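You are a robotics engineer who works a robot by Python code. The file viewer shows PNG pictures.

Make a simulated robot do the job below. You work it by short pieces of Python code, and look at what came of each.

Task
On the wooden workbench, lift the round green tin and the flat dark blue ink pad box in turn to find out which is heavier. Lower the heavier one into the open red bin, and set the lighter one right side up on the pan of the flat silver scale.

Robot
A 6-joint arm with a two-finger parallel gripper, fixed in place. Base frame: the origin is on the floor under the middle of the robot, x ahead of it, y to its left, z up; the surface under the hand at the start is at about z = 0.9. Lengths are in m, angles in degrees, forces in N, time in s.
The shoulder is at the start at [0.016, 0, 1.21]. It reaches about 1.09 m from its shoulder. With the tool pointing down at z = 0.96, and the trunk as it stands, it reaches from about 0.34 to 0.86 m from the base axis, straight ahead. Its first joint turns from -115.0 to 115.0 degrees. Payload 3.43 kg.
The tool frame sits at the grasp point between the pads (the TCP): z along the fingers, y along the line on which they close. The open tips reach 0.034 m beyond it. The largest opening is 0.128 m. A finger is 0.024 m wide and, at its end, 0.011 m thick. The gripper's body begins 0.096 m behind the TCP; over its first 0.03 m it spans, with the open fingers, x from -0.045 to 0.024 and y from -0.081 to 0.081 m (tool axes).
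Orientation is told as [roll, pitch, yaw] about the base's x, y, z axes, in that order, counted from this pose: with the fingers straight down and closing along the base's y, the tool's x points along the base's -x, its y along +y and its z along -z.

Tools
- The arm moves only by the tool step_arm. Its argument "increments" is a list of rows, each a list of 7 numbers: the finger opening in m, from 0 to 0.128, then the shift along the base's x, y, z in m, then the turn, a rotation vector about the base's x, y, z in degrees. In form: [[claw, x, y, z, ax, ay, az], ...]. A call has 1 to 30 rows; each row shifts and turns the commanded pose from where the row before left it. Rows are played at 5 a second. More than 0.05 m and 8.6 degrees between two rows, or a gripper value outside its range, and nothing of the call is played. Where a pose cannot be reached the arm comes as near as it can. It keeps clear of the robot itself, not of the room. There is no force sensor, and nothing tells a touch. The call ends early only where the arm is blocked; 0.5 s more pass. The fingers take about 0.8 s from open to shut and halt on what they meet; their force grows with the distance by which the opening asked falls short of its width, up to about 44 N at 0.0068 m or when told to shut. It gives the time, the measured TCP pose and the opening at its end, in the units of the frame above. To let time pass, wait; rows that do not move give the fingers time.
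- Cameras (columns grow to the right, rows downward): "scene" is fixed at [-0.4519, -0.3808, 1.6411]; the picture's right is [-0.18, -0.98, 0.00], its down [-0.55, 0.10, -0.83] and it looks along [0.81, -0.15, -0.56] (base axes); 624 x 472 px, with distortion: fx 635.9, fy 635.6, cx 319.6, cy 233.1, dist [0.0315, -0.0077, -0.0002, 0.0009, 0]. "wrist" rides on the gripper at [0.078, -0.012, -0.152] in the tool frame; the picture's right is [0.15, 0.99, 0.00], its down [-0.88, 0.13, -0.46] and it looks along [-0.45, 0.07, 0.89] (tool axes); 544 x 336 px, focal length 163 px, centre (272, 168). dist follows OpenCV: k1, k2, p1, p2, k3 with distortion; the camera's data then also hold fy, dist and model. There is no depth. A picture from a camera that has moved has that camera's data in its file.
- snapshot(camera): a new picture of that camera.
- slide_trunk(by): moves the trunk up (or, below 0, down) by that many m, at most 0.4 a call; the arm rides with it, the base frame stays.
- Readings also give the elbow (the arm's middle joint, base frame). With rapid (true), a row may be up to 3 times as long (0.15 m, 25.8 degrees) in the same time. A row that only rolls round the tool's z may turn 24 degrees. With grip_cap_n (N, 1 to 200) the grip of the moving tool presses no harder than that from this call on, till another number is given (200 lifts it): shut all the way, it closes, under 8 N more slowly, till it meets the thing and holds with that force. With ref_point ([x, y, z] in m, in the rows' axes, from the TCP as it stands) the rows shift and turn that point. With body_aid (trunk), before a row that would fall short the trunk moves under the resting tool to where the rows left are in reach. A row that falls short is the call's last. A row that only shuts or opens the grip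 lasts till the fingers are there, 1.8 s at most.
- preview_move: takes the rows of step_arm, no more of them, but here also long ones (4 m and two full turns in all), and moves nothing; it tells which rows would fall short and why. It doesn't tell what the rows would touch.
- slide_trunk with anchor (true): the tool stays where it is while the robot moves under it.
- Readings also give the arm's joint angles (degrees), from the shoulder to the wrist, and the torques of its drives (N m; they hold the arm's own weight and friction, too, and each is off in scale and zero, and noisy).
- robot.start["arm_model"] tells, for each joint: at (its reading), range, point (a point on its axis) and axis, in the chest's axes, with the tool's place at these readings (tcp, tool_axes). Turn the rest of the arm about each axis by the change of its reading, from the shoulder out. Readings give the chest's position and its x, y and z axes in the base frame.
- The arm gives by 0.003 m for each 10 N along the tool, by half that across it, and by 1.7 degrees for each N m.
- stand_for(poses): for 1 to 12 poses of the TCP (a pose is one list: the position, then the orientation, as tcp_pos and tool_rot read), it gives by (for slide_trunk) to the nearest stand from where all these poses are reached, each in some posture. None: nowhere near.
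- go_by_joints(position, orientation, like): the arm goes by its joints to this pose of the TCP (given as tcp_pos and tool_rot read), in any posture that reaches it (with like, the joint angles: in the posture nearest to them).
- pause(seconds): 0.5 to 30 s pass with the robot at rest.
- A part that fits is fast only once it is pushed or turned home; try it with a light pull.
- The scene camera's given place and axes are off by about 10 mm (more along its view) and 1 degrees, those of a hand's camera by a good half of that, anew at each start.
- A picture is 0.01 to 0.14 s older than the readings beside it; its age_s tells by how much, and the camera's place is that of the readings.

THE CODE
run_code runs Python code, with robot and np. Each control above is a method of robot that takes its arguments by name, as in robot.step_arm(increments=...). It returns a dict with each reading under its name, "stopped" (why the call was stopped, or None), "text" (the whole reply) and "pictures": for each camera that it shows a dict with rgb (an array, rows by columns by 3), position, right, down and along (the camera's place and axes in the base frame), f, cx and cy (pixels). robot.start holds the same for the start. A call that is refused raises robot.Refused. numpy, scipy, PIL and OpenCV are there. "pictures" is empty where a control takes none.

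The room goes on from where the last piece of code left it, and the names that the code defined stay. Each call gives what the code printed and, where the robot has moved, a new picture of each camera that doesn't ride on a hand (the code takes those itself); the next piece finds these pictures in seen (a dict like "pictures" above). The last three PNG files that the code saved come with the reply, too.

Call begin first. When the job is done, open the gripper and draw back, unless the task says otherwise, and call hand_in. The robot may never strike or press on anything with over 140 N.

Request:
begin()

```text
The code runs in /workdir/runs/start0.
clock: 0.0
tcp_pos: [0.3507, -0.329, 1.2452]
tool_rot: [0.0, -0.1, -0.1]
gripper_width: 0.1279
joint angles: [44.4, 3.6, 0.0, 109.9, 0.0, 66.5, -44.5]
joint torques: [-0.02, -16.56, 0.59, -9.9, -0.12, 0.13, 0.05]
elbow: [0.0636, -0.0478, 1.6267]
trunk travel left (down, up): [-0.725, 0.065]
chest position: [0.017, -0.0001, 1.2092]
chest axes: [[1.0, 0.0004, 0.0], [-0.0004, 1.0, 0.0], [0.0, 0.0, 1.0]]
at 0 s; pictures: scene
```

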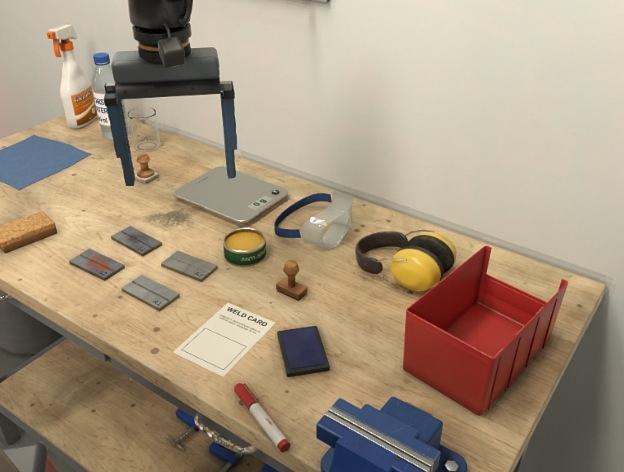

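```python
import pprint
s=robot.start
for k,v in s.items():
    if k!='pictures': print(k, v)
for c,p in s['pictures'].items():
    print(c,{k:v for k,v in p.items() if k!='rgb'})
from PIL import Image
r=robot.snapshot(camera='wrist')
p=r['pictures']['wrist']
print({k:v for k,v in p.items() if k!='rgb'})
Image.fromarray(p['rgb']).resize((1088,672),Image.LANCZOS).save('w.png')
Image.fromarray(s['pictures']['scene']['rgb']).resize((1248*3//2,944*3//2),Image.LANCZOS).save('s.png')
```

```text
stopped None
text clock: 0.0
tcp_pos: [0.3507, -0.329, 1.2452]
tool_rot: [0.0, -0.1, -0.1]
gripper_width: 0.1279
joint angles: [44.4, 3.6, 0.0, 109.9, 0.0, 66.5, -44.5]
joint torques: [-0.02, -16.56, 0.59, -9.9, -0.12, 0.13, 0.05]
elbow: [0.0636, -0.0478, 1.6267]
trunk travel left (down, up): [-0.725, 0.065]
chest position: [0.017, -0.0001, 1.2092]
chest axes: [[1.0, 0.0004, 0.0], [-0.0004, 1.0, 0.0], [0.0, 0.0, 1.0]]
clock 0.0
tcp_pos [0.3507, -0.329, 1.2452]
tool_rot [0.0, -0.1, -0.1]
gripper_width 0.1279
joint angles [44.4, 3.6, 0.0, 109.9, 0.0, 66.5, -44.5]
joint torques [-0.02, -16.56, 0.59, -9.9, -0.12, 0.13, 0.05]
elbow [0.0636, -0.0478, 1.6267]
trunk travel left (down, up) [-0.725, 0.065]
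chest position [0.017, -0.0001, 1.2092]
chest axes [[1.0, 0.0004, 0.0], [-0.0004, 1.0, 0.0], [0.0, 0.0, 1.0]]
arm_model {'at': [44.44, 3.6, 0.0, 109.94, 0.0, 66.46, -44.46], 'range': [[-112.0, 112.0], [-18.0, 155.0], [0.0, 0.0], [2.0, 147.0], [-164.0, 164.0], [-115.0, 115.0], [-172.0, 172.0]], 'point': [[0.0, 0.0, -0.0999], [0.0, 0.0, 0.0001], [0.0057, -0.0055, 0.1258], [0.0481, -0.0471, 0.4167], [0.1478, -0.1448, 0.4006], [0.3347, -0.3282, 0.2866], [0.3347, -0.3282, 0.2166]], 'axis': [[0.0, 0.0, -1.0], [0.7002, 0.714, 0.0], [0.0, 0.0, 0.0], [0.7002, 0.714, 0.0], [0.6546, -0.6419, -0.3993], [0.7002, 0.714, -0.0001], [0.0, -0.0001, -1.0]], 'slides': [False, False, False, False, False, False, False], 'tcp': [0.3347, -0.3282, 0.0356], 'tool_axes': [[-1.0, -0.0004, 0.0], [-0.0004, 1.0, -0.0001], [0.0, -0.0001, -1.0]]}
scene {'position': array([-0.4519, -0.3808,  1.6411]), 'right': array([-0.1846, -0.9828,  0.    ]), 'down': array([-0.5503,  0.1034, -0.8285]), 'along': array([ 0.8143, -0.153 , -0.5599]), 'f': 635.9, 'cx': 319.6, 'cy': 233.1, 'fy': 635.6, 'dist': array([ 0.0315, -0.0077, -0.0002,  0.0009,  0.    ]), 'model': 'radial', 'age_s': 0.078}
wrist {'position': array([ 0.274 , -0.3388,  1.3976]), 'right': array([-1.470e-01,  9.891e-01,  7.000e-04]), 'down': array([0.8801, 0.1305, 0.4565]), 'along': array([ 0.4515,  0.0677, -0.8897]), 'f': 162.6, 'cx': 272.0, 'cy': 168.0, 'age_s': 0.031}
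{'position': array([ 0.274 , -0.3388,  1.3976]), 'right': array([-1.470e-01,  9.891e-01,  7.000e-04]), 'down': array([0.8801, 0.1305, 0.4565]), 'along': array([ 0.4515,  0.0677, -0.8897]), 'f': 162.6, 'cx': 272.0, 'cy': 168.0, 'age_s': 0.031}
at 0 s; pictures: w.png, s.png
```

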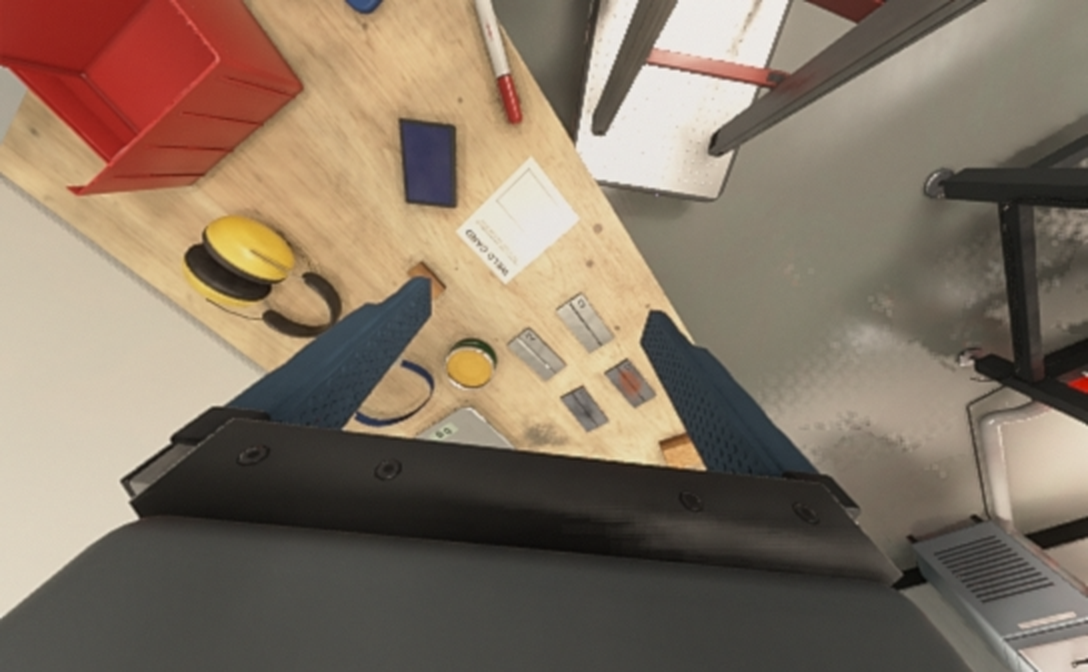

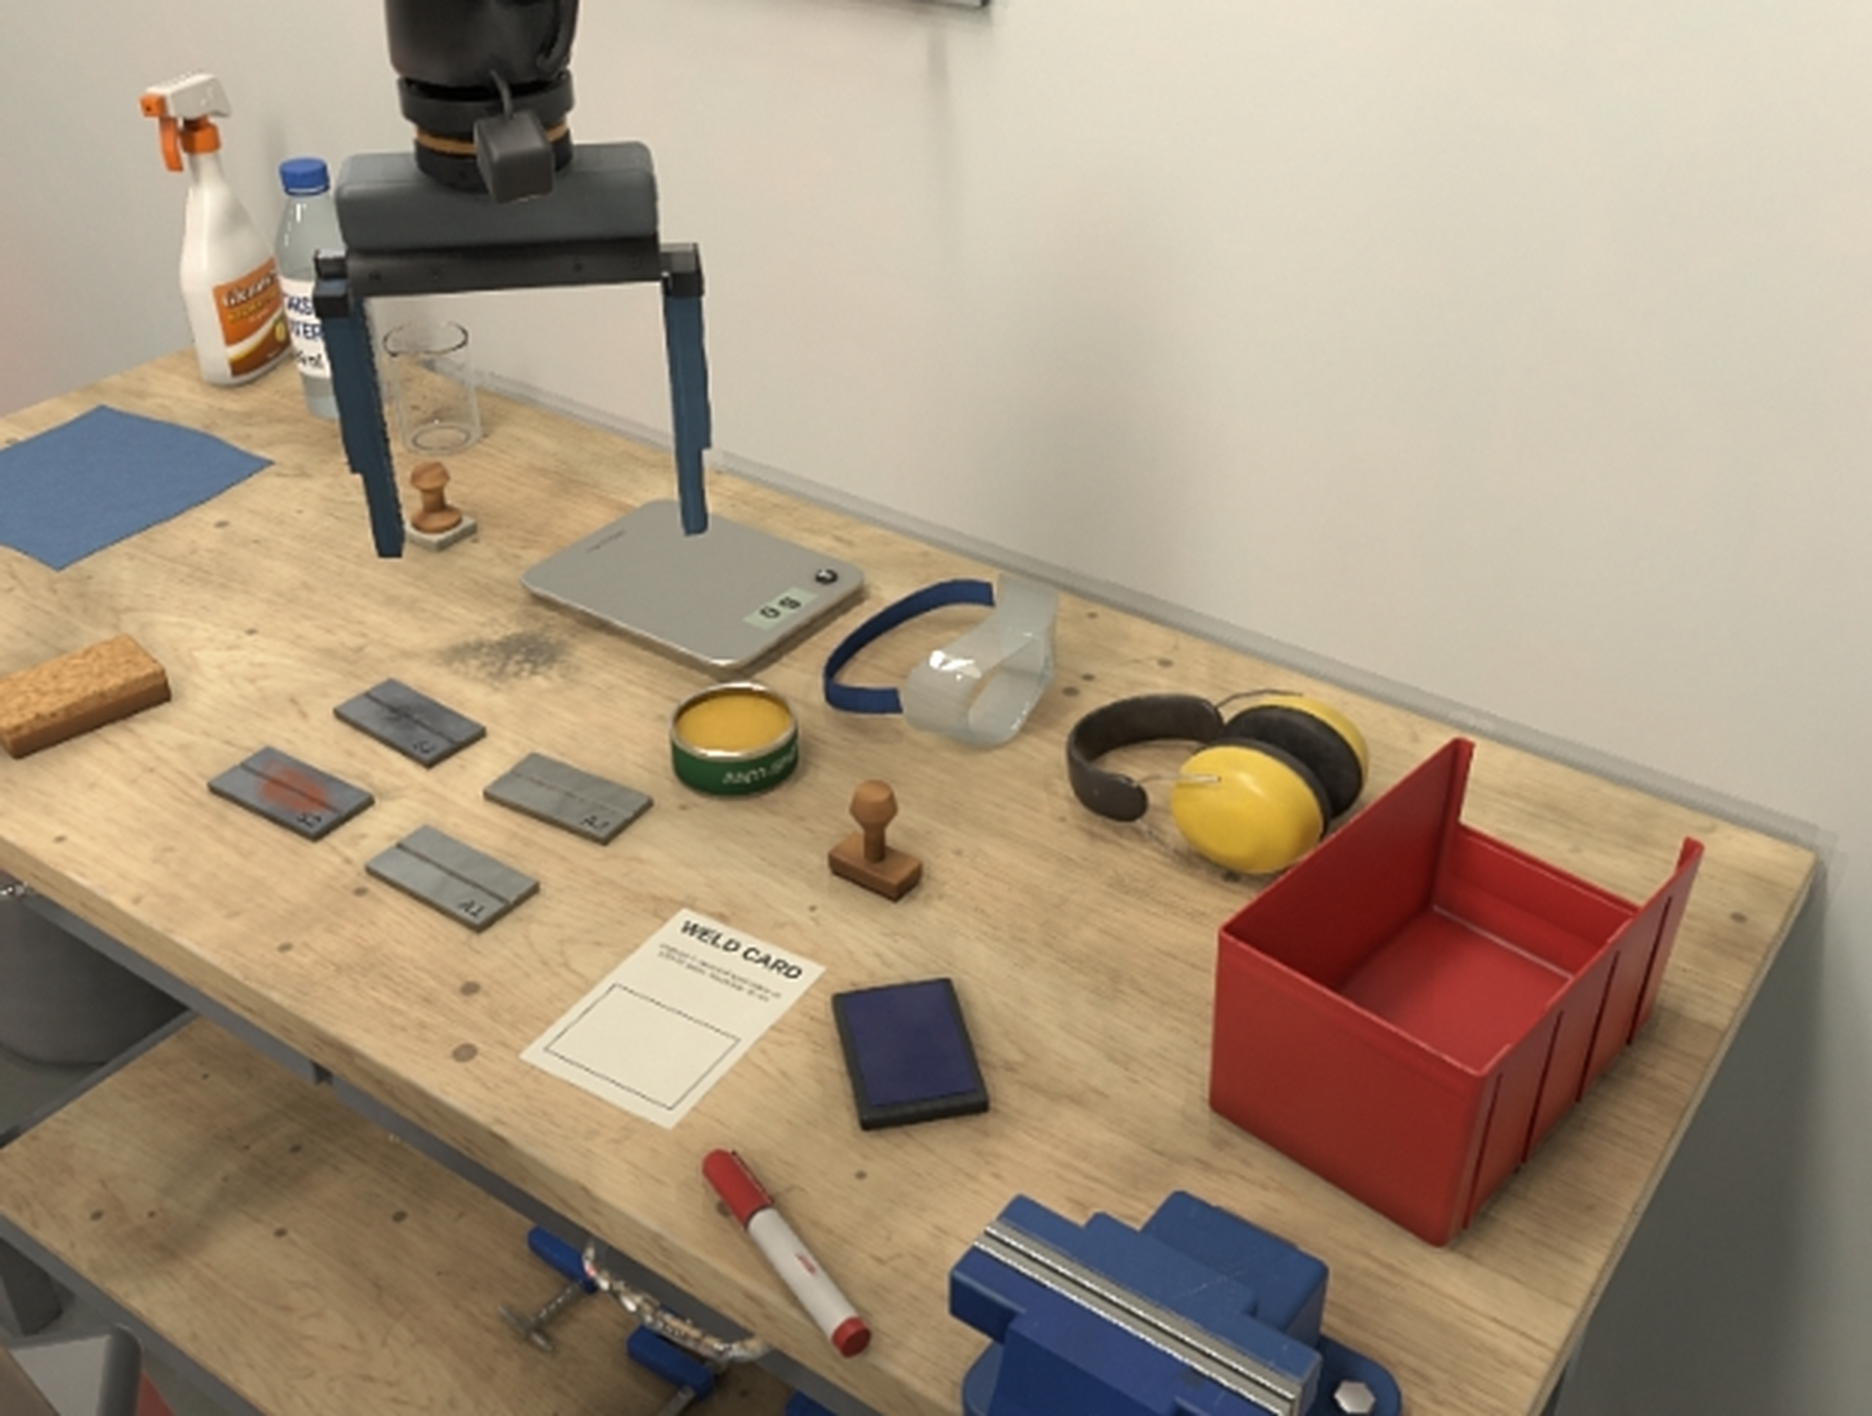

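```python
import cv2
def ray(p,u,v):
    if 'dist' in p and p.get('dist') is not None:
        K=np.array([[p['f'],0,p['cx']],[0,p.get('fy',p['f']),p['cy']],[0,0,1]])
        x,y=cv2.undistortPoints(np.array([[[u,v]]],float),K,np.array(p['dist'],float))[0,0]
    else:
        x=(u-p['cx'])/p['f']; y=(v-p['cy'])/p['f']
    d=np.array(p['along'])+x*np.array(p['right'])+y*np.array(p['down'])
    return np.array(p['position']),d/np.linalg.norm(d)
def onz(p,u,v,z):
    o,d=ray(p,u,v); return o+d*(z-o[2])/d[2]
def proj(p,X):
    q=np.array(X,float)-p['position']
    x=q@p['right']/(q@p['along']); y=q@p['down']/(q@p['along'])
    if 'dist' in p:
        k1,k2,p1,p2,k3=p['dist']; r2=x*x+y*y; g=1+k1*r2+k2*r2*r2+k3*r2**3
        x,y=x*g+2*p1*x*y+p2*(r2+2*x*x), y*g+p1*(r2+2*y*y)+2*p2*x*y
    return np.array([p['cx']+p['f']*x,p['cy']+p.get('fy',p['f'])*y])
def tri(obs):
    A=np.zeros((3,3));b=np.zeros(3)
    for p,u,v in obs:
        o,d=ray(p,u,v); M=np.eye(3)-np.outer(d,d); A+=M;b+=M@o
    X=np.linalg.solve(A,b)
    return X,[np.round(proj(p,X)-[u,v],1) for p,u,v in obs]
S0=s['pictures']['scene']; W0=p
np.set_printoptions(precision=4,suppress=True)
pairs={'tin top':((734,718),(470,367)),
'pad a':((833,994),(456,207)),'pad b':((951,978),(406,203)),'pad c':((989,1102),(400,119)),'pad d':((862,1118),(456,125)),
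'card1':((682,908),(507,283)),'card2':((826,968),(457,231)),'card3':((669,1129),(532,157)),'card4':((520,1056),(579,217)),
'bin near-left top':((1222,931),(217,60)),'bin nl bottom':((1211,1105),(301,89)),'bin far-left top':((1463,741),(72,190))}
for k,(a,b) in pairs.items():
    print(k,*tri([(S0,a[0]/3-.33,a[1]/3-.33),(W0,b[0]/2-.25,b[1]/2-.25)]), onz(S0,a[0]/3,a[1]/3,0.9),onz(W0,b[0]/2,b[1]/2,0.9))
for k,a in {'scale L':(522,580),'scale far':(662,497),'scale R':(866,577),'scale near':(728,672),'bin nr bottom':(1443,1246),'bin fr bottom':(1650,1020)}.items():
    print(k,onz(S0,a[0]/3,a[1]/3,0.91))
```

```text
tin top [ 0.5887 -0.4228  0.9294] [array([-1.3,  0.5]), array([-0.9,  0.1])] [ 0.6318 -0.428   0.9   ] [ 0.6084 -0.424   0.9   ]
pad a [ 0.3387 -0.456   0.908 ] [array([-0.7,  0.3]), array([-0.5,  0. ])] [ 0.347  -0.4586  0.9   ] [ 0.3401 -0.4558  0.9   ]
pad b [ 0.344  -0.5252  0.9043] [array([ 0., -0.]), array([-0.,  0.])] [ 0.3477 -0.5265  0.9   ] [ 0.3451 -0.5262  0.9   ]
pad c [ 0.2445 -0.5273  0.9063] [array([ 0.1, -0.1]), array([0.1, 0. ])] [ 0.2495 -0.5288  0.9   ] [ 0.2446 -0.5293  0.9   ]
pad d [ 0.241  -0.458   0.9104] [array([-1. ,  0.4]), array([-0.7, -0. ])] [ 0.2506 -0.4612  0.9   ] [ 0.2405 -0.4582  0.9   ]
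card1 [ 0.4424 -0.3767  0.8965] [array([-1.4,  0.3]), array([-0.8, -0. ])] [ 0.4377 -0.3798  0.9   ] [ 0.4416 -0.3729  0.9   ]
card2 [ 0.3734 -0.4562  0.8966] [array([-0.6,  0.2]), array([-0.4,  0. ])] [ 0.3692 -0.4575  0.9   ] [ 0.3731 -0.4535  0.9   ]
card3 [ 0.2617 -0.3592  0.9006] [array([-1.2,  0.2]), array([-0.7, -0.1])] [ 0.2617 -0.3616  0.9   ] [ 0.262  -0.3565  0.9   ]
card4 [ 0.3265 -0.2831  0.9045] [array([-1.5,  0.1]), array([-0.8, -0.1])] [ 0.3301 -0.2854  0.9   ] [ 0.3275 -0.2793  0.9   ]
bin near-left top [ 0.2297 -0.6423  1.0205] [array([ 1.2, -1.2]), array([1.7, 0. ])] [ 0.3584 -0.6903  0.9   ] [ 0.2165 -0.7429  0.9   ]
bin nl bottom [ 0.2298 -0.6464  0.899 ] [array([ 1.5, -1.2]), array([ 1.4, -0. ])] [ 0.226  -0.6433  0.9   ] [ 0.2309 -0.6488  0.9   ]
bin far-left top [ 0.3648 -0.8255  1.0194] [array([ 1.2, -2. ]), array([ 2.6, -0.5])] [ 0.5144 -0.9062  0.9   ] [ 0.3965 -0.9866  0.9   ]
scale L [ 0.8299 -0.2868  0.91  ]
scale far [ 0.944  -0.3981  0.91  ]
scale R [ 0.7867 -0.5421  0.91  ]
scale near [ 0.6747 -0.4283  0.91  ]
bin nr bottom [ 0.1087 -0.722   0.91  ]
bin fr bottom [ 0.2344 -0.8934  0.91  ]
at 0 s; pictures: none, as the robot has not moved
```

```python
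from scipy.spatial.transform import Rotation as Rot
R0=np.diag([-1.,1,-1])
st={'r':robot.start,'g':0.128}
def Rof(rpy): return Rot.from_euler('xyz',rpy,degrees=True)
def rows_to(pos,rpy,g,step=0.03,astep=6,frm=None):
    r=st['r']; p0,q0=(np.array(r['tcp_pos']),r['tool_rot']) if frm is None else frm
    d=np.array(pos,float)-p0
    rv=(Rof(rpy)*Rof(q0).inv()).as_rotvec(degrees=True)
    n=int(max(1,np.ceil(np.linalg.norm(d)/step),np.ceil(np.linalg.norm(rv)/astep)))
    return [[g,*(d/n),*(rv/n)] for _ in range(n)]
def show(r):
    print('t',r['clock'],'pos',r['tcp_pos'],'rot',r['tool_rot'],'w',r['gripper_width'],'stop',r['stopped'])
def play(rows,**kw):
    for i in range(0,len(rows),30):
        r=robot.step_arm(increments=[[float(x) for x in row] for row in rows[i:i+30]],**kw); st['r']=r
        if r['stopped']: print('STOPPED',r['text']); break
    return r
def move(pos,rpy=None,g=None,step=0.03,astep=6,quiet=False,**kw):
    if g is not None: st['g']=g
    if rpy is None: rpy=st.get('rpy',[0,0,0])
    st['rpy']=rpy
    r=play(rows_to(pos,rpy,st['g'],step,astep),**kw)
    if not quiet: show(r)
    return r
def grip(g,**kw):
    st['g']=g; r=play([[g,0,0,0,0,0,0]],**kw); show(r); return r
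def snap(cam,name=None,k=2,crop=None):
    r=robot.snapshot(camera=cam); p=r['pictures'][cam]
    if name: save(p,name,k,crop)
    return p
def save(p,name,k=2,crop=None):
    im=Image.fromarray(p['rgb'])
    if crop: im=im.crop(crop)
    im.resize((im.width*k,im.height*k),Image.BICUBIC).save(name)
for i in range(5):
    r=robot.pause(seconds=0.5); print(r['joint torques'], r['joint angles'])
st['r']=r
r=move([0.55,-0.42,1.10],[0,0,0])
print(r['text'])
W1=snap('wrist','w.png',3)
```

```text
[0.0, -16.67, 0.37, -9.43, -0.14, 0.12, 0.09] [44.4, 3.6, 0.0, 109.9, 0.0, 66.5, -44.5]
[0.06, -16.63, 0.64, -9.8, -0.08, 0.11, 0.1] [44.4, 3.6, 0.0, 109.9, 0.0, 66.5, -44.5]
[0.23, -16.81, 0.47, -9.77, -0.08, 0.12, 0.08] [44.4, 3.6, 0.0, 109.9, 0.0, 66.5, -44.5]
[-0.06, -16.53, 0.96, -9.83, -0.14, 0.18, 0.08] [44.4, 3.6, 0.0, 109.9, 0.0, 66.5, -44.5]
[0.38, -16.79, 0.92, -9.94, -0.07, 0.12, 0.03] [44.4, 3.6, 0.0, 109.9, 0.0, 66.5, -44.5]
t 4.8 pos [0.5496, -0.4175, 1.1009] rot [0.1, 0.0, -0.1] w 0.1279 stop None
clock: 4.8
tcp_pos: [0.5496, -0.4175, 1.1009]
tool_rot: [0.1, 0.0, -0.1]
gripper_width: 0.1279
joint angles: [38.0, 37.8, 0.0, 80.9, 0.0, 61.5, -38.0]
joint torques: [0.21, -33.55, 0.78, -9.15, 0.0, 0.16, 0.07]
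elbow: [0.2453, -0.1776, 1.5182]
joints allow a turn about the tool's z of: [210.0, -130.0]
trunk travel left (down, up): [-0.725, 0.065]
chest position: [0.0169, -0.0001, 1.2093]
chest axes: [[1.0, 0.0, 0.0001], [0.0, 1.0, 0.0], [-0.0001, 0.0, 1.0]]
at 5 s; pictures: scene, w.png
```

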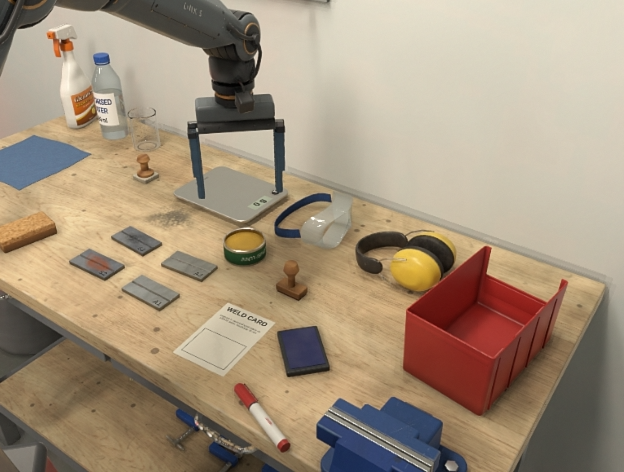

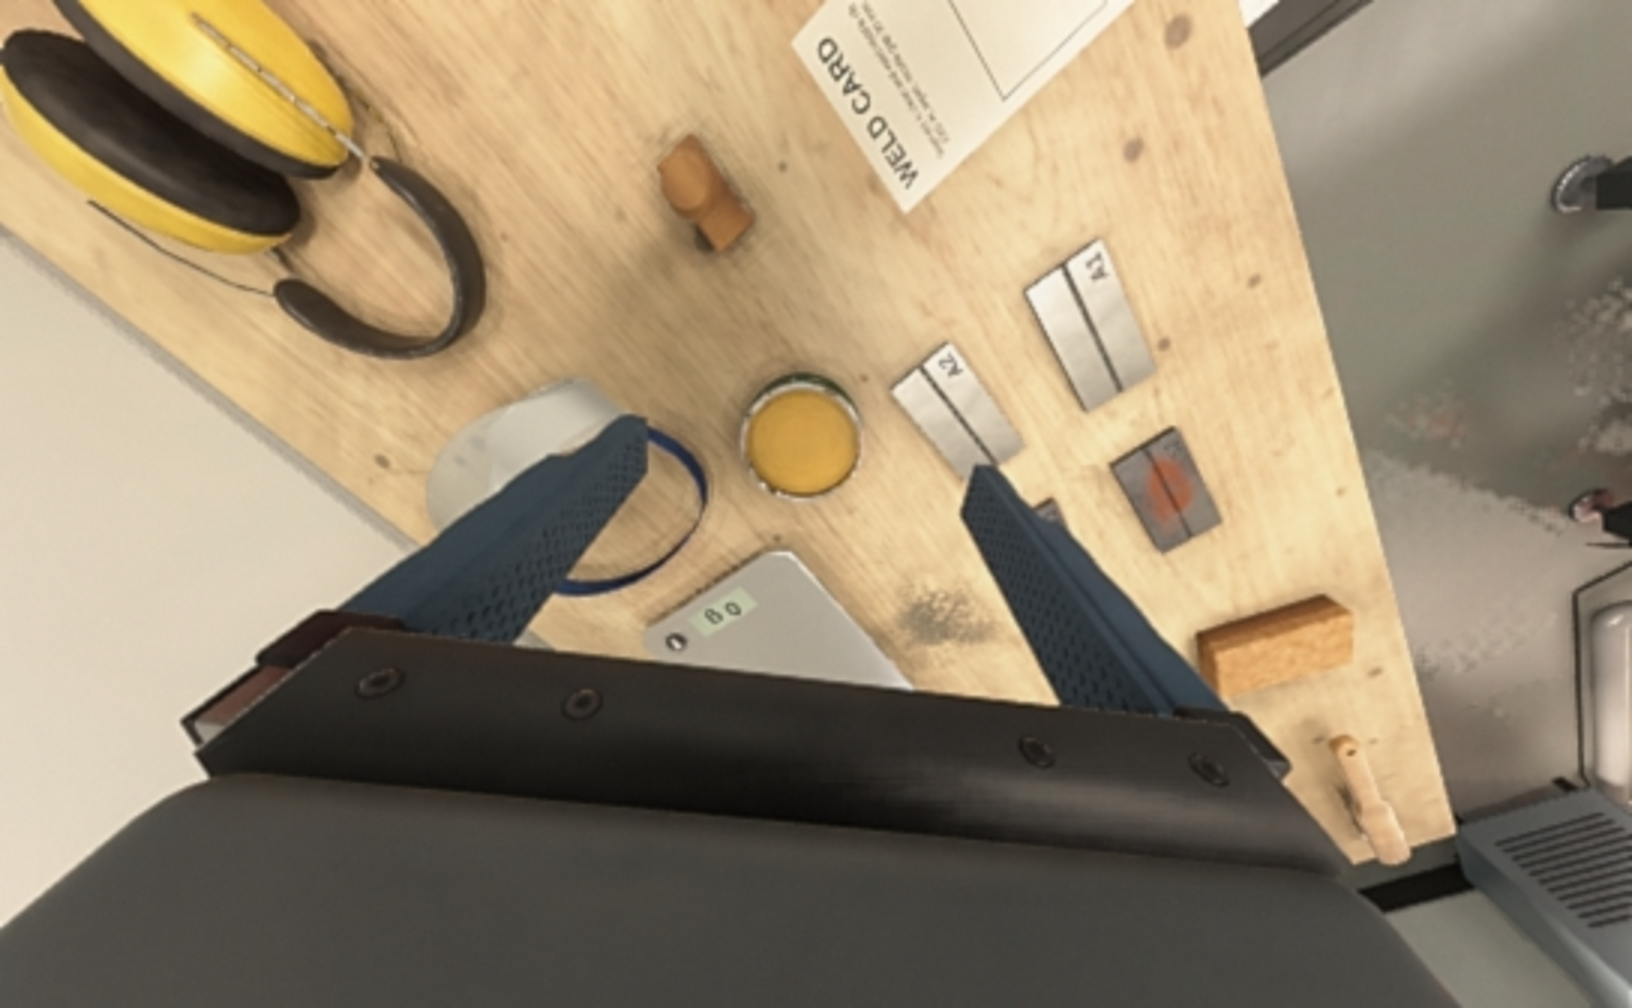

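```python
def c3(u,v,k=3): return ((u+.5)/k-.5,(v+.5)/k-.5)
print(tri([(S0,*c3(734,718)),(W0,*c3(470,367,2)),(W1,*c3(801,440))]))
print(tri([(W0,*c3(470,367,2)),(W1,*c3(801,440))]))
for uv in [(741,440),(861,440),(801,382),(801,499)]: print(onz(W1,*c3(*uv),0.932))
for uv in [(671,720),(798,720)]: print(onz(S0,*c3(*uv),0.932))
print('card corner',tri([(W0,*c3(507,283,2)),(W1,*c3(906,212))]),tri([(W0,*c3(457,231,2)),(W1,*c3(792,43))]))
r=move([0.60,-0.42,1.03],[0,0,0])
W2=snap('wrist','w.png',3)
print(robot.stand_for(poses=[[0.81,-0.40,0.93,0,0,0],[0.59,-0.42,0.92,0,0,0],[0.29,-0.49,0.92,0,0,0],[0.24,-0.77,0.93,0,0,0]])['text'])
print(robot.preview_move(increments=[[0.128,0.21,0.02,0,0,0,0],[0.128,0,0,-0.09,0,0,0]])['text'])
```

```text
(array([ 0.5859, -0.4222,  0.9318]), [array([-1.6,  0.3]), array([-0.8, -0.2]), array([-0.2,  0.3])])
(array([ 0.5867, -0.4208,  0.9299]), [array([-0.3, -0.2]), array([0.4, 0.4])])
[ 0.5912 -0.4627  0.932 ]
[ 0.5792 -0.3809  0.932 ]
[ 0.5458 -0.4271  0.932 ]
[ 0.6302 -0.4159  0.932 ]
[ 0.5916 -0.3848  0.932 ]
[ 0.5763 -0.4663  0.932 ]
card corner (array([ 0.4404, -0.375 ,  0.8995]), [array([-0.4, -0.2]), array([0.6, 0.5])]) (array([ 0.3721, -0.455 ,  0.9009]), [array([-0.3, -0.1]), array([0.5, 0.4])])
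t 5.8 pos [0.6009, -0.4214, 1.0295] rot [0.0, 0.0, -0.1] w 0.1279 stop None
by: None
would fall short: row 1, 2 (row 1: the arm is stretched; short by 0.059 m and 0.0 degrees; no clear posture reaches the last pose from here; it does with the tool turned by [0.0, -30.0, 0.0] degrees about the base axes; with body_aid the robot looks for a place from which the rows are in reach)
at 6 s; pictures: scene, w.png
```

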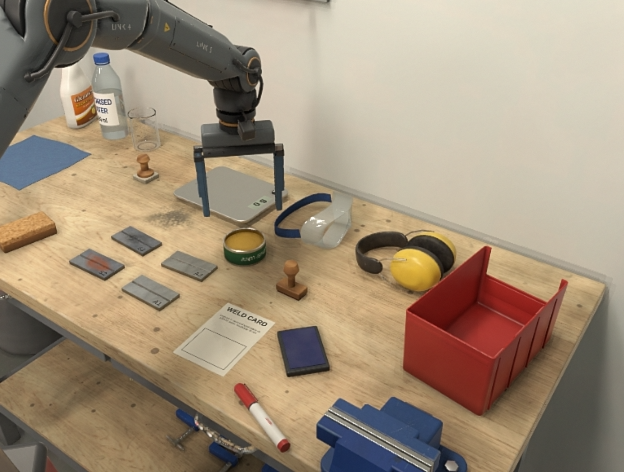

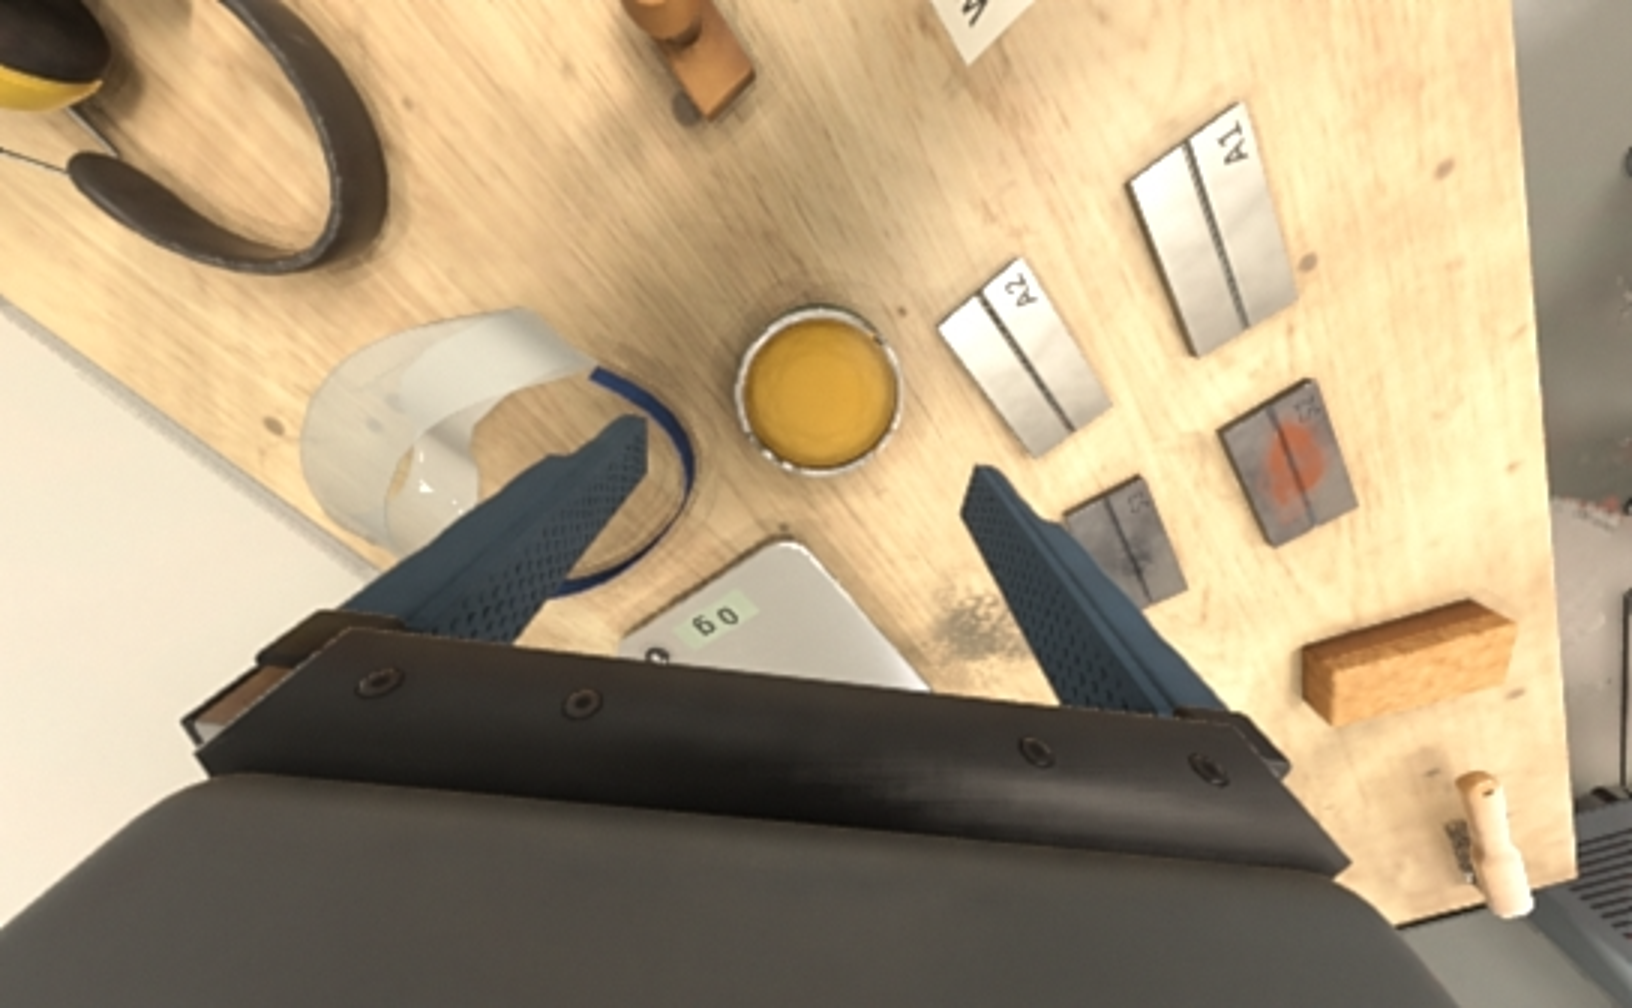

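```python
import datetime
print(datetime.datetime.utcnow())
print(tri([(W0,*c3(470,367,2)),(W1,*c3(801,440)),(W2,*c3(818,391))]))
for n,uv in dict(l=(734,388),r=(902,395),t=(820,306),b=(818,476)).items(): print(n,onz(W2,*c3(*uv),0.932))
for n,uv in dict(A2=(937,325),A2b=(1035,456),strap=(693,460),strap2=(640,395),scale=(785,538)).items(): print(n,onz(W2,*c3(*uv),0.905))
PW=np.array([0.587,-0.422,1.05]); RW=[0,0,-27]
def torq(n=30):
    T=[]
    for i in range(n):
        r=robot.pause(seconds=0.5); T.append(r['joint torques'])
    st['r']=r
    T=np.array(T); return T.mean(0),T.std(0),r['joint angles']
def weigh(n=30):
    out=[]
    for dz in (-0.04,0.04):
        move(PW+[0,0,dz],RW,quiet=True,step=0.02)
        move(PW,RW,step=0.008,quiet=True)
        robot.pause(seconds=1.0)
        m,sd,j=torq(n); print(dz,m.round(3),sd.round(2),j,st['r']['tcp_pos'],st['r']['chest position'])
        out.append(m)
    return np.array(out)
E1=weigh()
E2=weigh()
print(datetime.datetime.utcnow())
```

```text
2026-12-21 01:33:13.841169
(array([ 0.5856, -0.4212,  0.9312]), [array([-0.5, -0.3]), array([0.3, 0.1]), array([0.6, 0.6])])
l [ 0.5895 -0.4651  0.932 ]
r [ 0.5803 -0.379   0.932 ]
t [ 0.5443 -0.4273  0.932 ]
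b [ 0.6318 -0.4151  0.932 ]
A2 [ 0.5466 -0.3633  0.905 ]
A2b [ 0.6108 -0.285   0.905 ]
strap [ 0.6442 -0.4902  0.905 ]
strap2 [ 0.6086 -0.5216  0.905 ]
scale [ 0.6908 -0.4282  0.905 ]
-0.04 [  0.107 -36.37    0.711  -9.301  -0.088   0.148   0.045] [0.21 0.25 0.22 0.18 0.03 0.04 0.03] [36.3, 45.1, 0.0, 75.0, 0.0, 60.0, -9.6] [0.5883, -0.421, 1.0513] [0.0171, -0.0002, 1.2092]
0.04 [  0.113 -36.412   0.641  -9.341  -0.086   0.141   0.049] [0.2  0.25 0.27 0.21 0.03 0.03 0.03] [36.5, 45.2, 0.0, 74.9, 0.0, 60.0, -9.3] [0.5869, -0.422, 1.051] [0.0171, -0.0002, 1.2092]
-0.04 [  0.07  -36.479   0.653  -9.32   -0.085   0.153   0.053] [0.21 0.18 0.21 0.16 0.03 0.03 0.03] [36.5, 45.3, 0.0, 74.7, 0.1, 60.2, -9.2] [0.5871, -0.4214, 1.0503] [0.0171, -0.0002, 1.2092]
0.04 [  0.122 -36.406   0.665  -9.315  -0.082   0.152   0.05 ] [0.29 0.24 0.22 0.17 0.02 0.03 0.04] [36.4, 44.9, 0.0, 75.3, 0.1, 59.9, -9.7] [0.586, -0.4216, 1.0514] [0.0171, -0.0002, 1.2092]
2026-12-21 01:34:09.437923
at 81 s; pictures: scene
```

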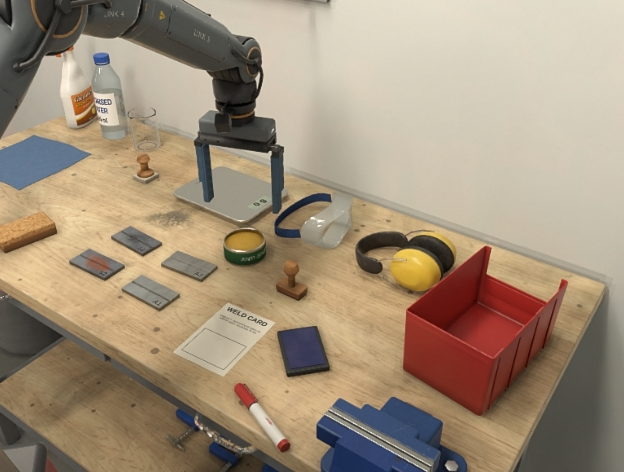

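```python
W3=snap('wrist')
move([0.587,-0.4215,0.985],RW,step=0.015)
W4=snap('wrist','w.png',3)
def circ(p,c,r,z,n=60): return np.array([proj(p,[c[0]+r*np.cos(a),c[1]+r*np.sin(a),z]) for a in np.linspace(0,2*np.pi,n)])
from PIL import ImageDraw
def overlay(p,name,polys,k=3,crop=None):
    im=Image.fromarray(p['rgb']); im=im.resize((im.width*k,im.height*k),Image.BICUBIC); d=ImageDraw.Draw(im)
    for P in polys:
        P=(np.array(P)+.5)*k-.5
        if P.ndim==1: d.ellipse([P[0]-3,P[1]-3,P[0]+3,P[1]+3],outline=(255,0,255))
        else: d.line([tuple(x) for x in P],fill=(255,0,255),width=1)
    if crop: im=im.crop([c*k for c in crop])
    im.save(name)
def toolpt(r,v): return np.array(r['tcp_pos'])+Rof(r['tool_rot']).apply(R0@np.array(v))
r=st['r']
tips=[proj(W4,toolpt(r,[a*0.012,b*0.064,0.034])) for a in(-1,1) for b in (-1,1)]
overlay(W4,'w.png',[circ(W4,(0.587,-0.4215),0.043,0.932)]+tips)
```

```text
t 82.9 pos [0.5863, -0.4214, 0.9847] rot [-0.1, -0.1, -27.3] w 0.1279 stop None
at 83 s; pictures: scene, w.png
```

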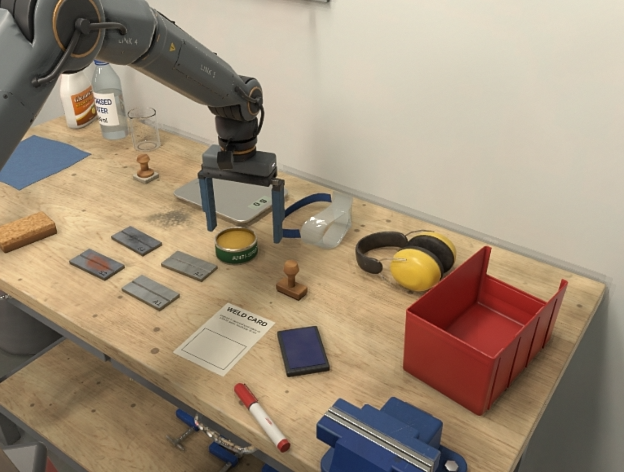

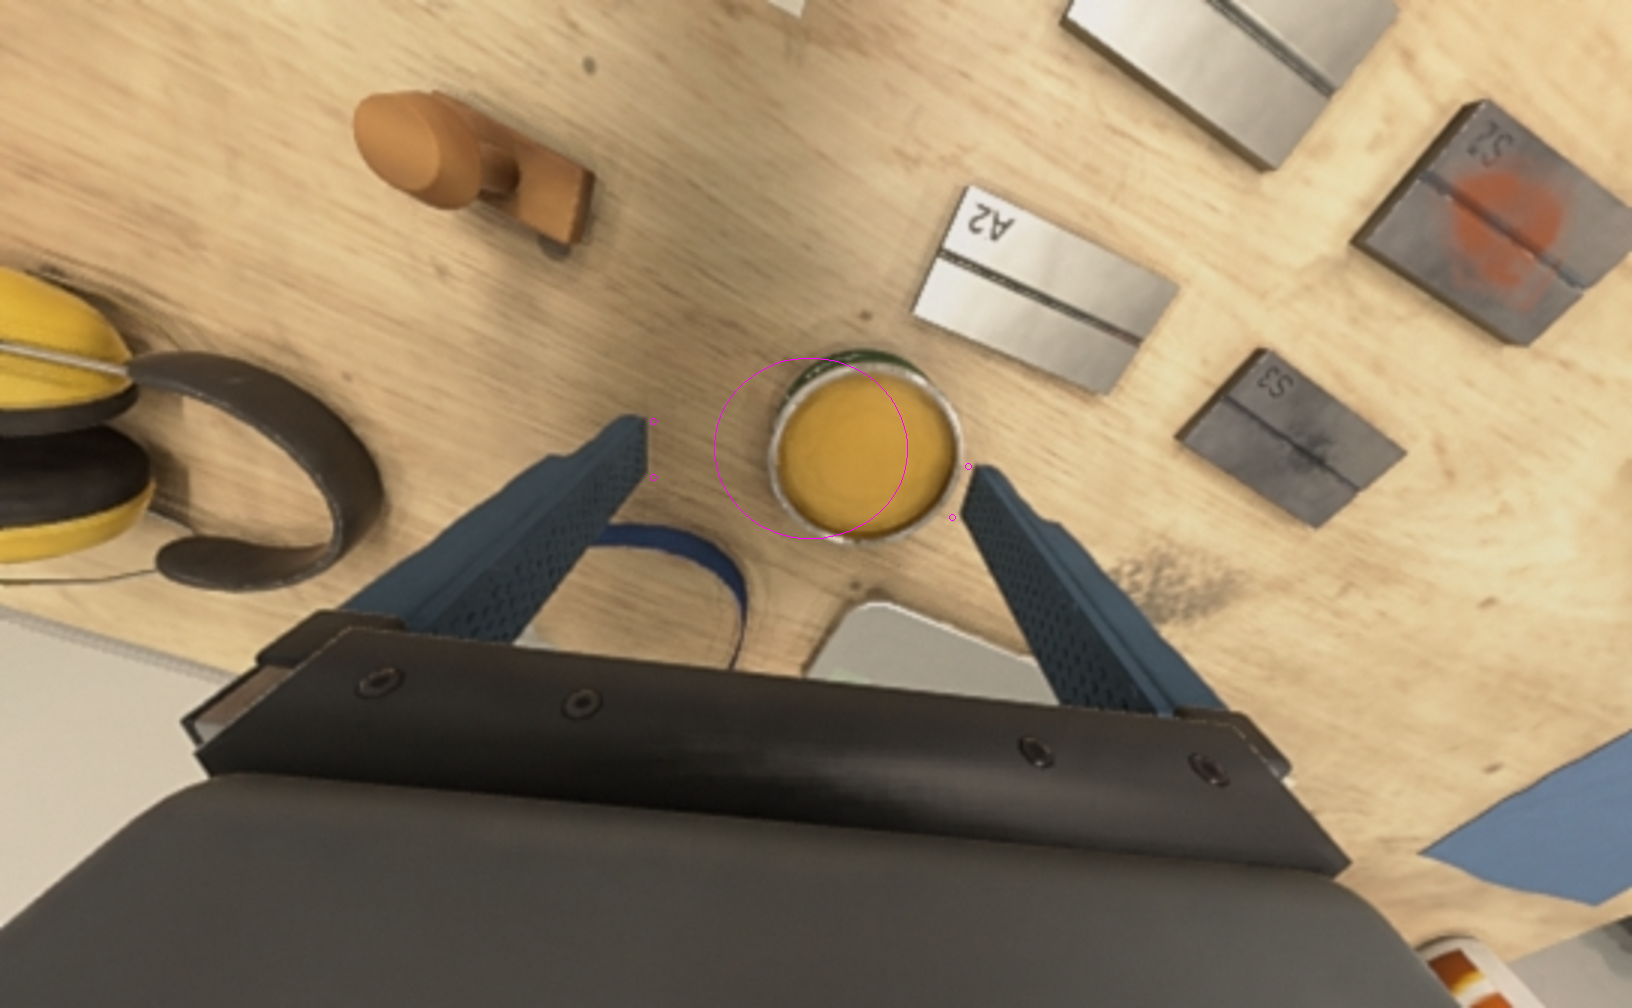

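```python
robot.pause(seconds=2)
W5=snap('wrist'); S5=snap('scene')
overlay(W3,'w3.png',[circ(W3,(0.587,-0.4215),0.043,0.932)],k=2)
def tin_fit(p,z=0.930):
    hsv=cv2.cvtColor(p['rgb'],cv2.COLOR_RGB2HSV)
    m=((hsv[...,0]>14)&(hsv[...,0]<28)&(hsv[...,1]>150)&(hsv[...,2]>110)).astype(np.uint8)
    n,lab,stt,cen=cv2.connectedComponentsWithStats(m)
    c=proj(p,[0.59,-0.41,0.93]); i=min([i for i in range(1,n) if stt[i,4]>150],key=lambda i:np.linalg.norm(cen[i]-c))
    cn=max(cv2.findContours((lab==i).astype(np.uint8),cv2.RETR_EXTERNAL,cv2.CHAIN_APPROX_NONE)[0],key=len)[:,0]
    X=np.array([onz(p,u,v,z)[:2] for u,v in cn])
    sol=np.linalg.lstsq(np.c_[2*X,np.ones(len(X))],(X**2).sum(1),rcond=None)[0]
    return sol[:2],np.sqrt(sol[2]+sol[:2]@sol[:2])
for n,p in dict(W1=W1,W2=W2,W3=W3,W4=W4,W5=W5,S0=S0,S5=S5).items(): print(n,tin_fit(p))
a=S0['rgb'].astype(int); b=S5['rgb'].astype(int)
Image.fromarray(np.clip(np.abs(a-b)*3,0,255).astype(np.uint8)).resize((1248,944)).save('d.png')
save(S5,'s.png',5,(160,140,380,320))
```

```text
W1 (array([ 0.5908, -0.4213]), np.float64(0.03619714082029483))
W2 (array([ 0.5894, -0.4211]), np.float64(0.037706052218987214))
W3 (array([ 0.5888, -0.4207]), np.float64(0.03754841649455104))
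W4 (array([ 0.5974, -0.3996]), np.float64(0.0375913245891268))
W5 (array([ 0.6103, -0.3692]), np.float64(0.035190404078713024))
S0 (array([ 0.5861, -0.4255]), np.float64(0.03211570112814895))
S5 (array([ 0.6083, -0.376 ]), np.float64(0.030429562017729603))
at 85 s; pictures: scene, w3.png, d.png, s.png
```

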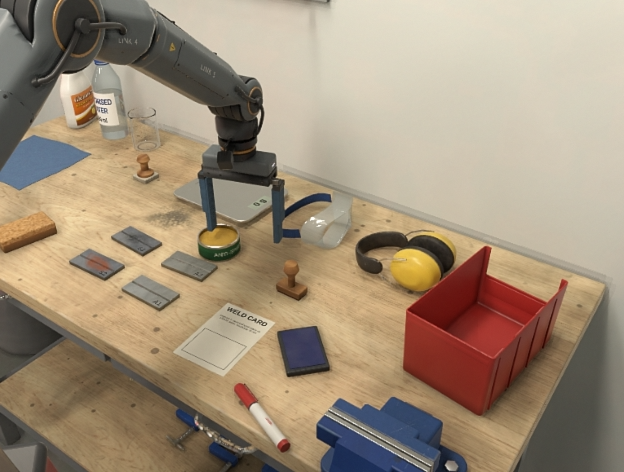

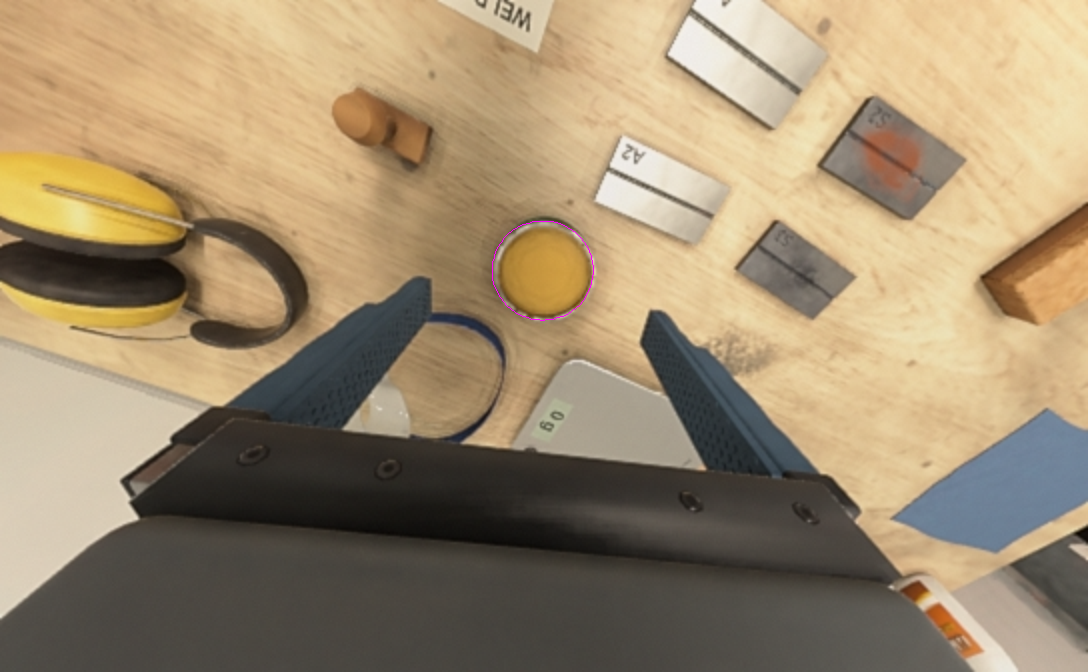

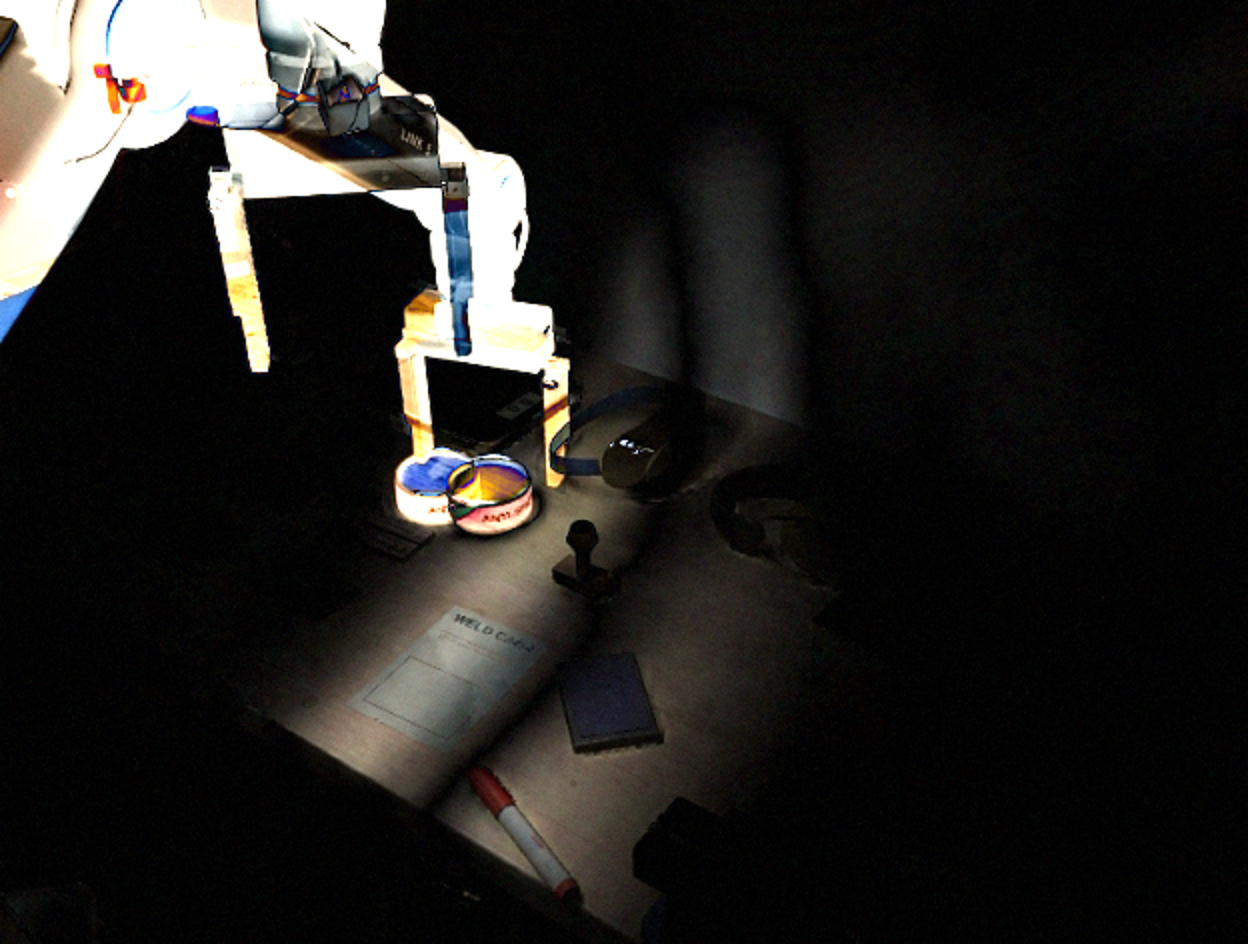

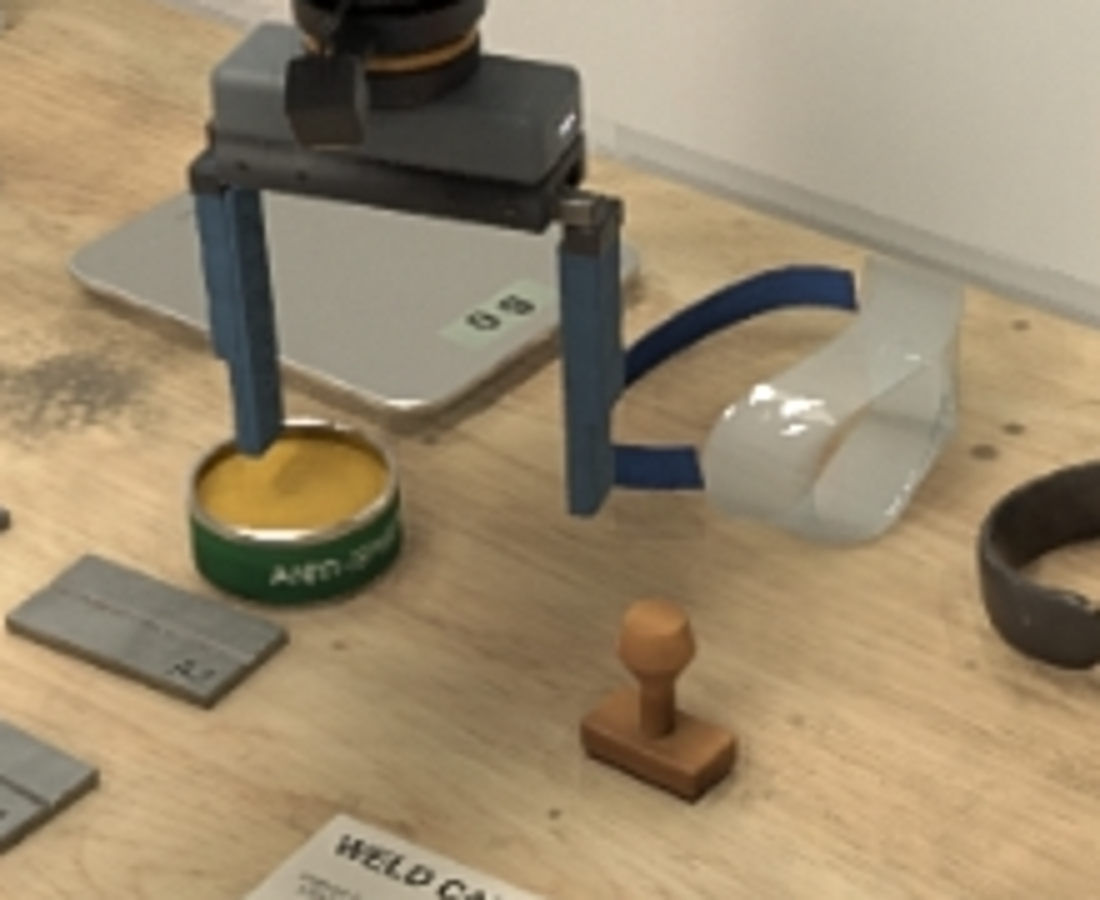

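```python
move([0.587,-0.4215,1.03],RW,step=0.02)
move([0.61,-0.37,1.03],RW,step=0.02)
for i in range(4):
    robot.pause(seconds=1.5); W6=snap('wrist'); print(tin_fit(W6), tin_fit(snap('scene')))
c,_=tin_fit(W6)
overlay(W6,'w.png',[circ(W6,c,0.043,0.932)])
```

```text
t 86.1 pos [0.5892, -0.4192, 1.0288] rot [-0.1, -0.2, -27.3] w 0.1279 stop None
t 87.2 pos [0.6074, -0.3712, 1.0302] rot [0.3, -0.2, -26.7] w 0.1279 stop None
(array([ 0.6127, -0.3713]), np.float64(0.037968437193636344)) (array([ 0.6094, -0.3754]), np.float64(0.03141399416125576))
(array([ 0.6126, -0.3713]), np.float64(0.03790995447543198)) (array([ 0.6095, -0.3756]), np.float64(0.0314746507241594))
(array([ 0.6128, -0.3712]), np.float64(0.03791597196632584)) (array([ 0.6094, -0.3754]), np.float64(0.03141399416125576))
(array([ 0.6127, -0.3713]), np.float64(0.038007535373164016)) (array([ 0.6096, -0.3756]), np.float64(0.03143714611561842))
at 93 s; pictures: scene, w.png
```

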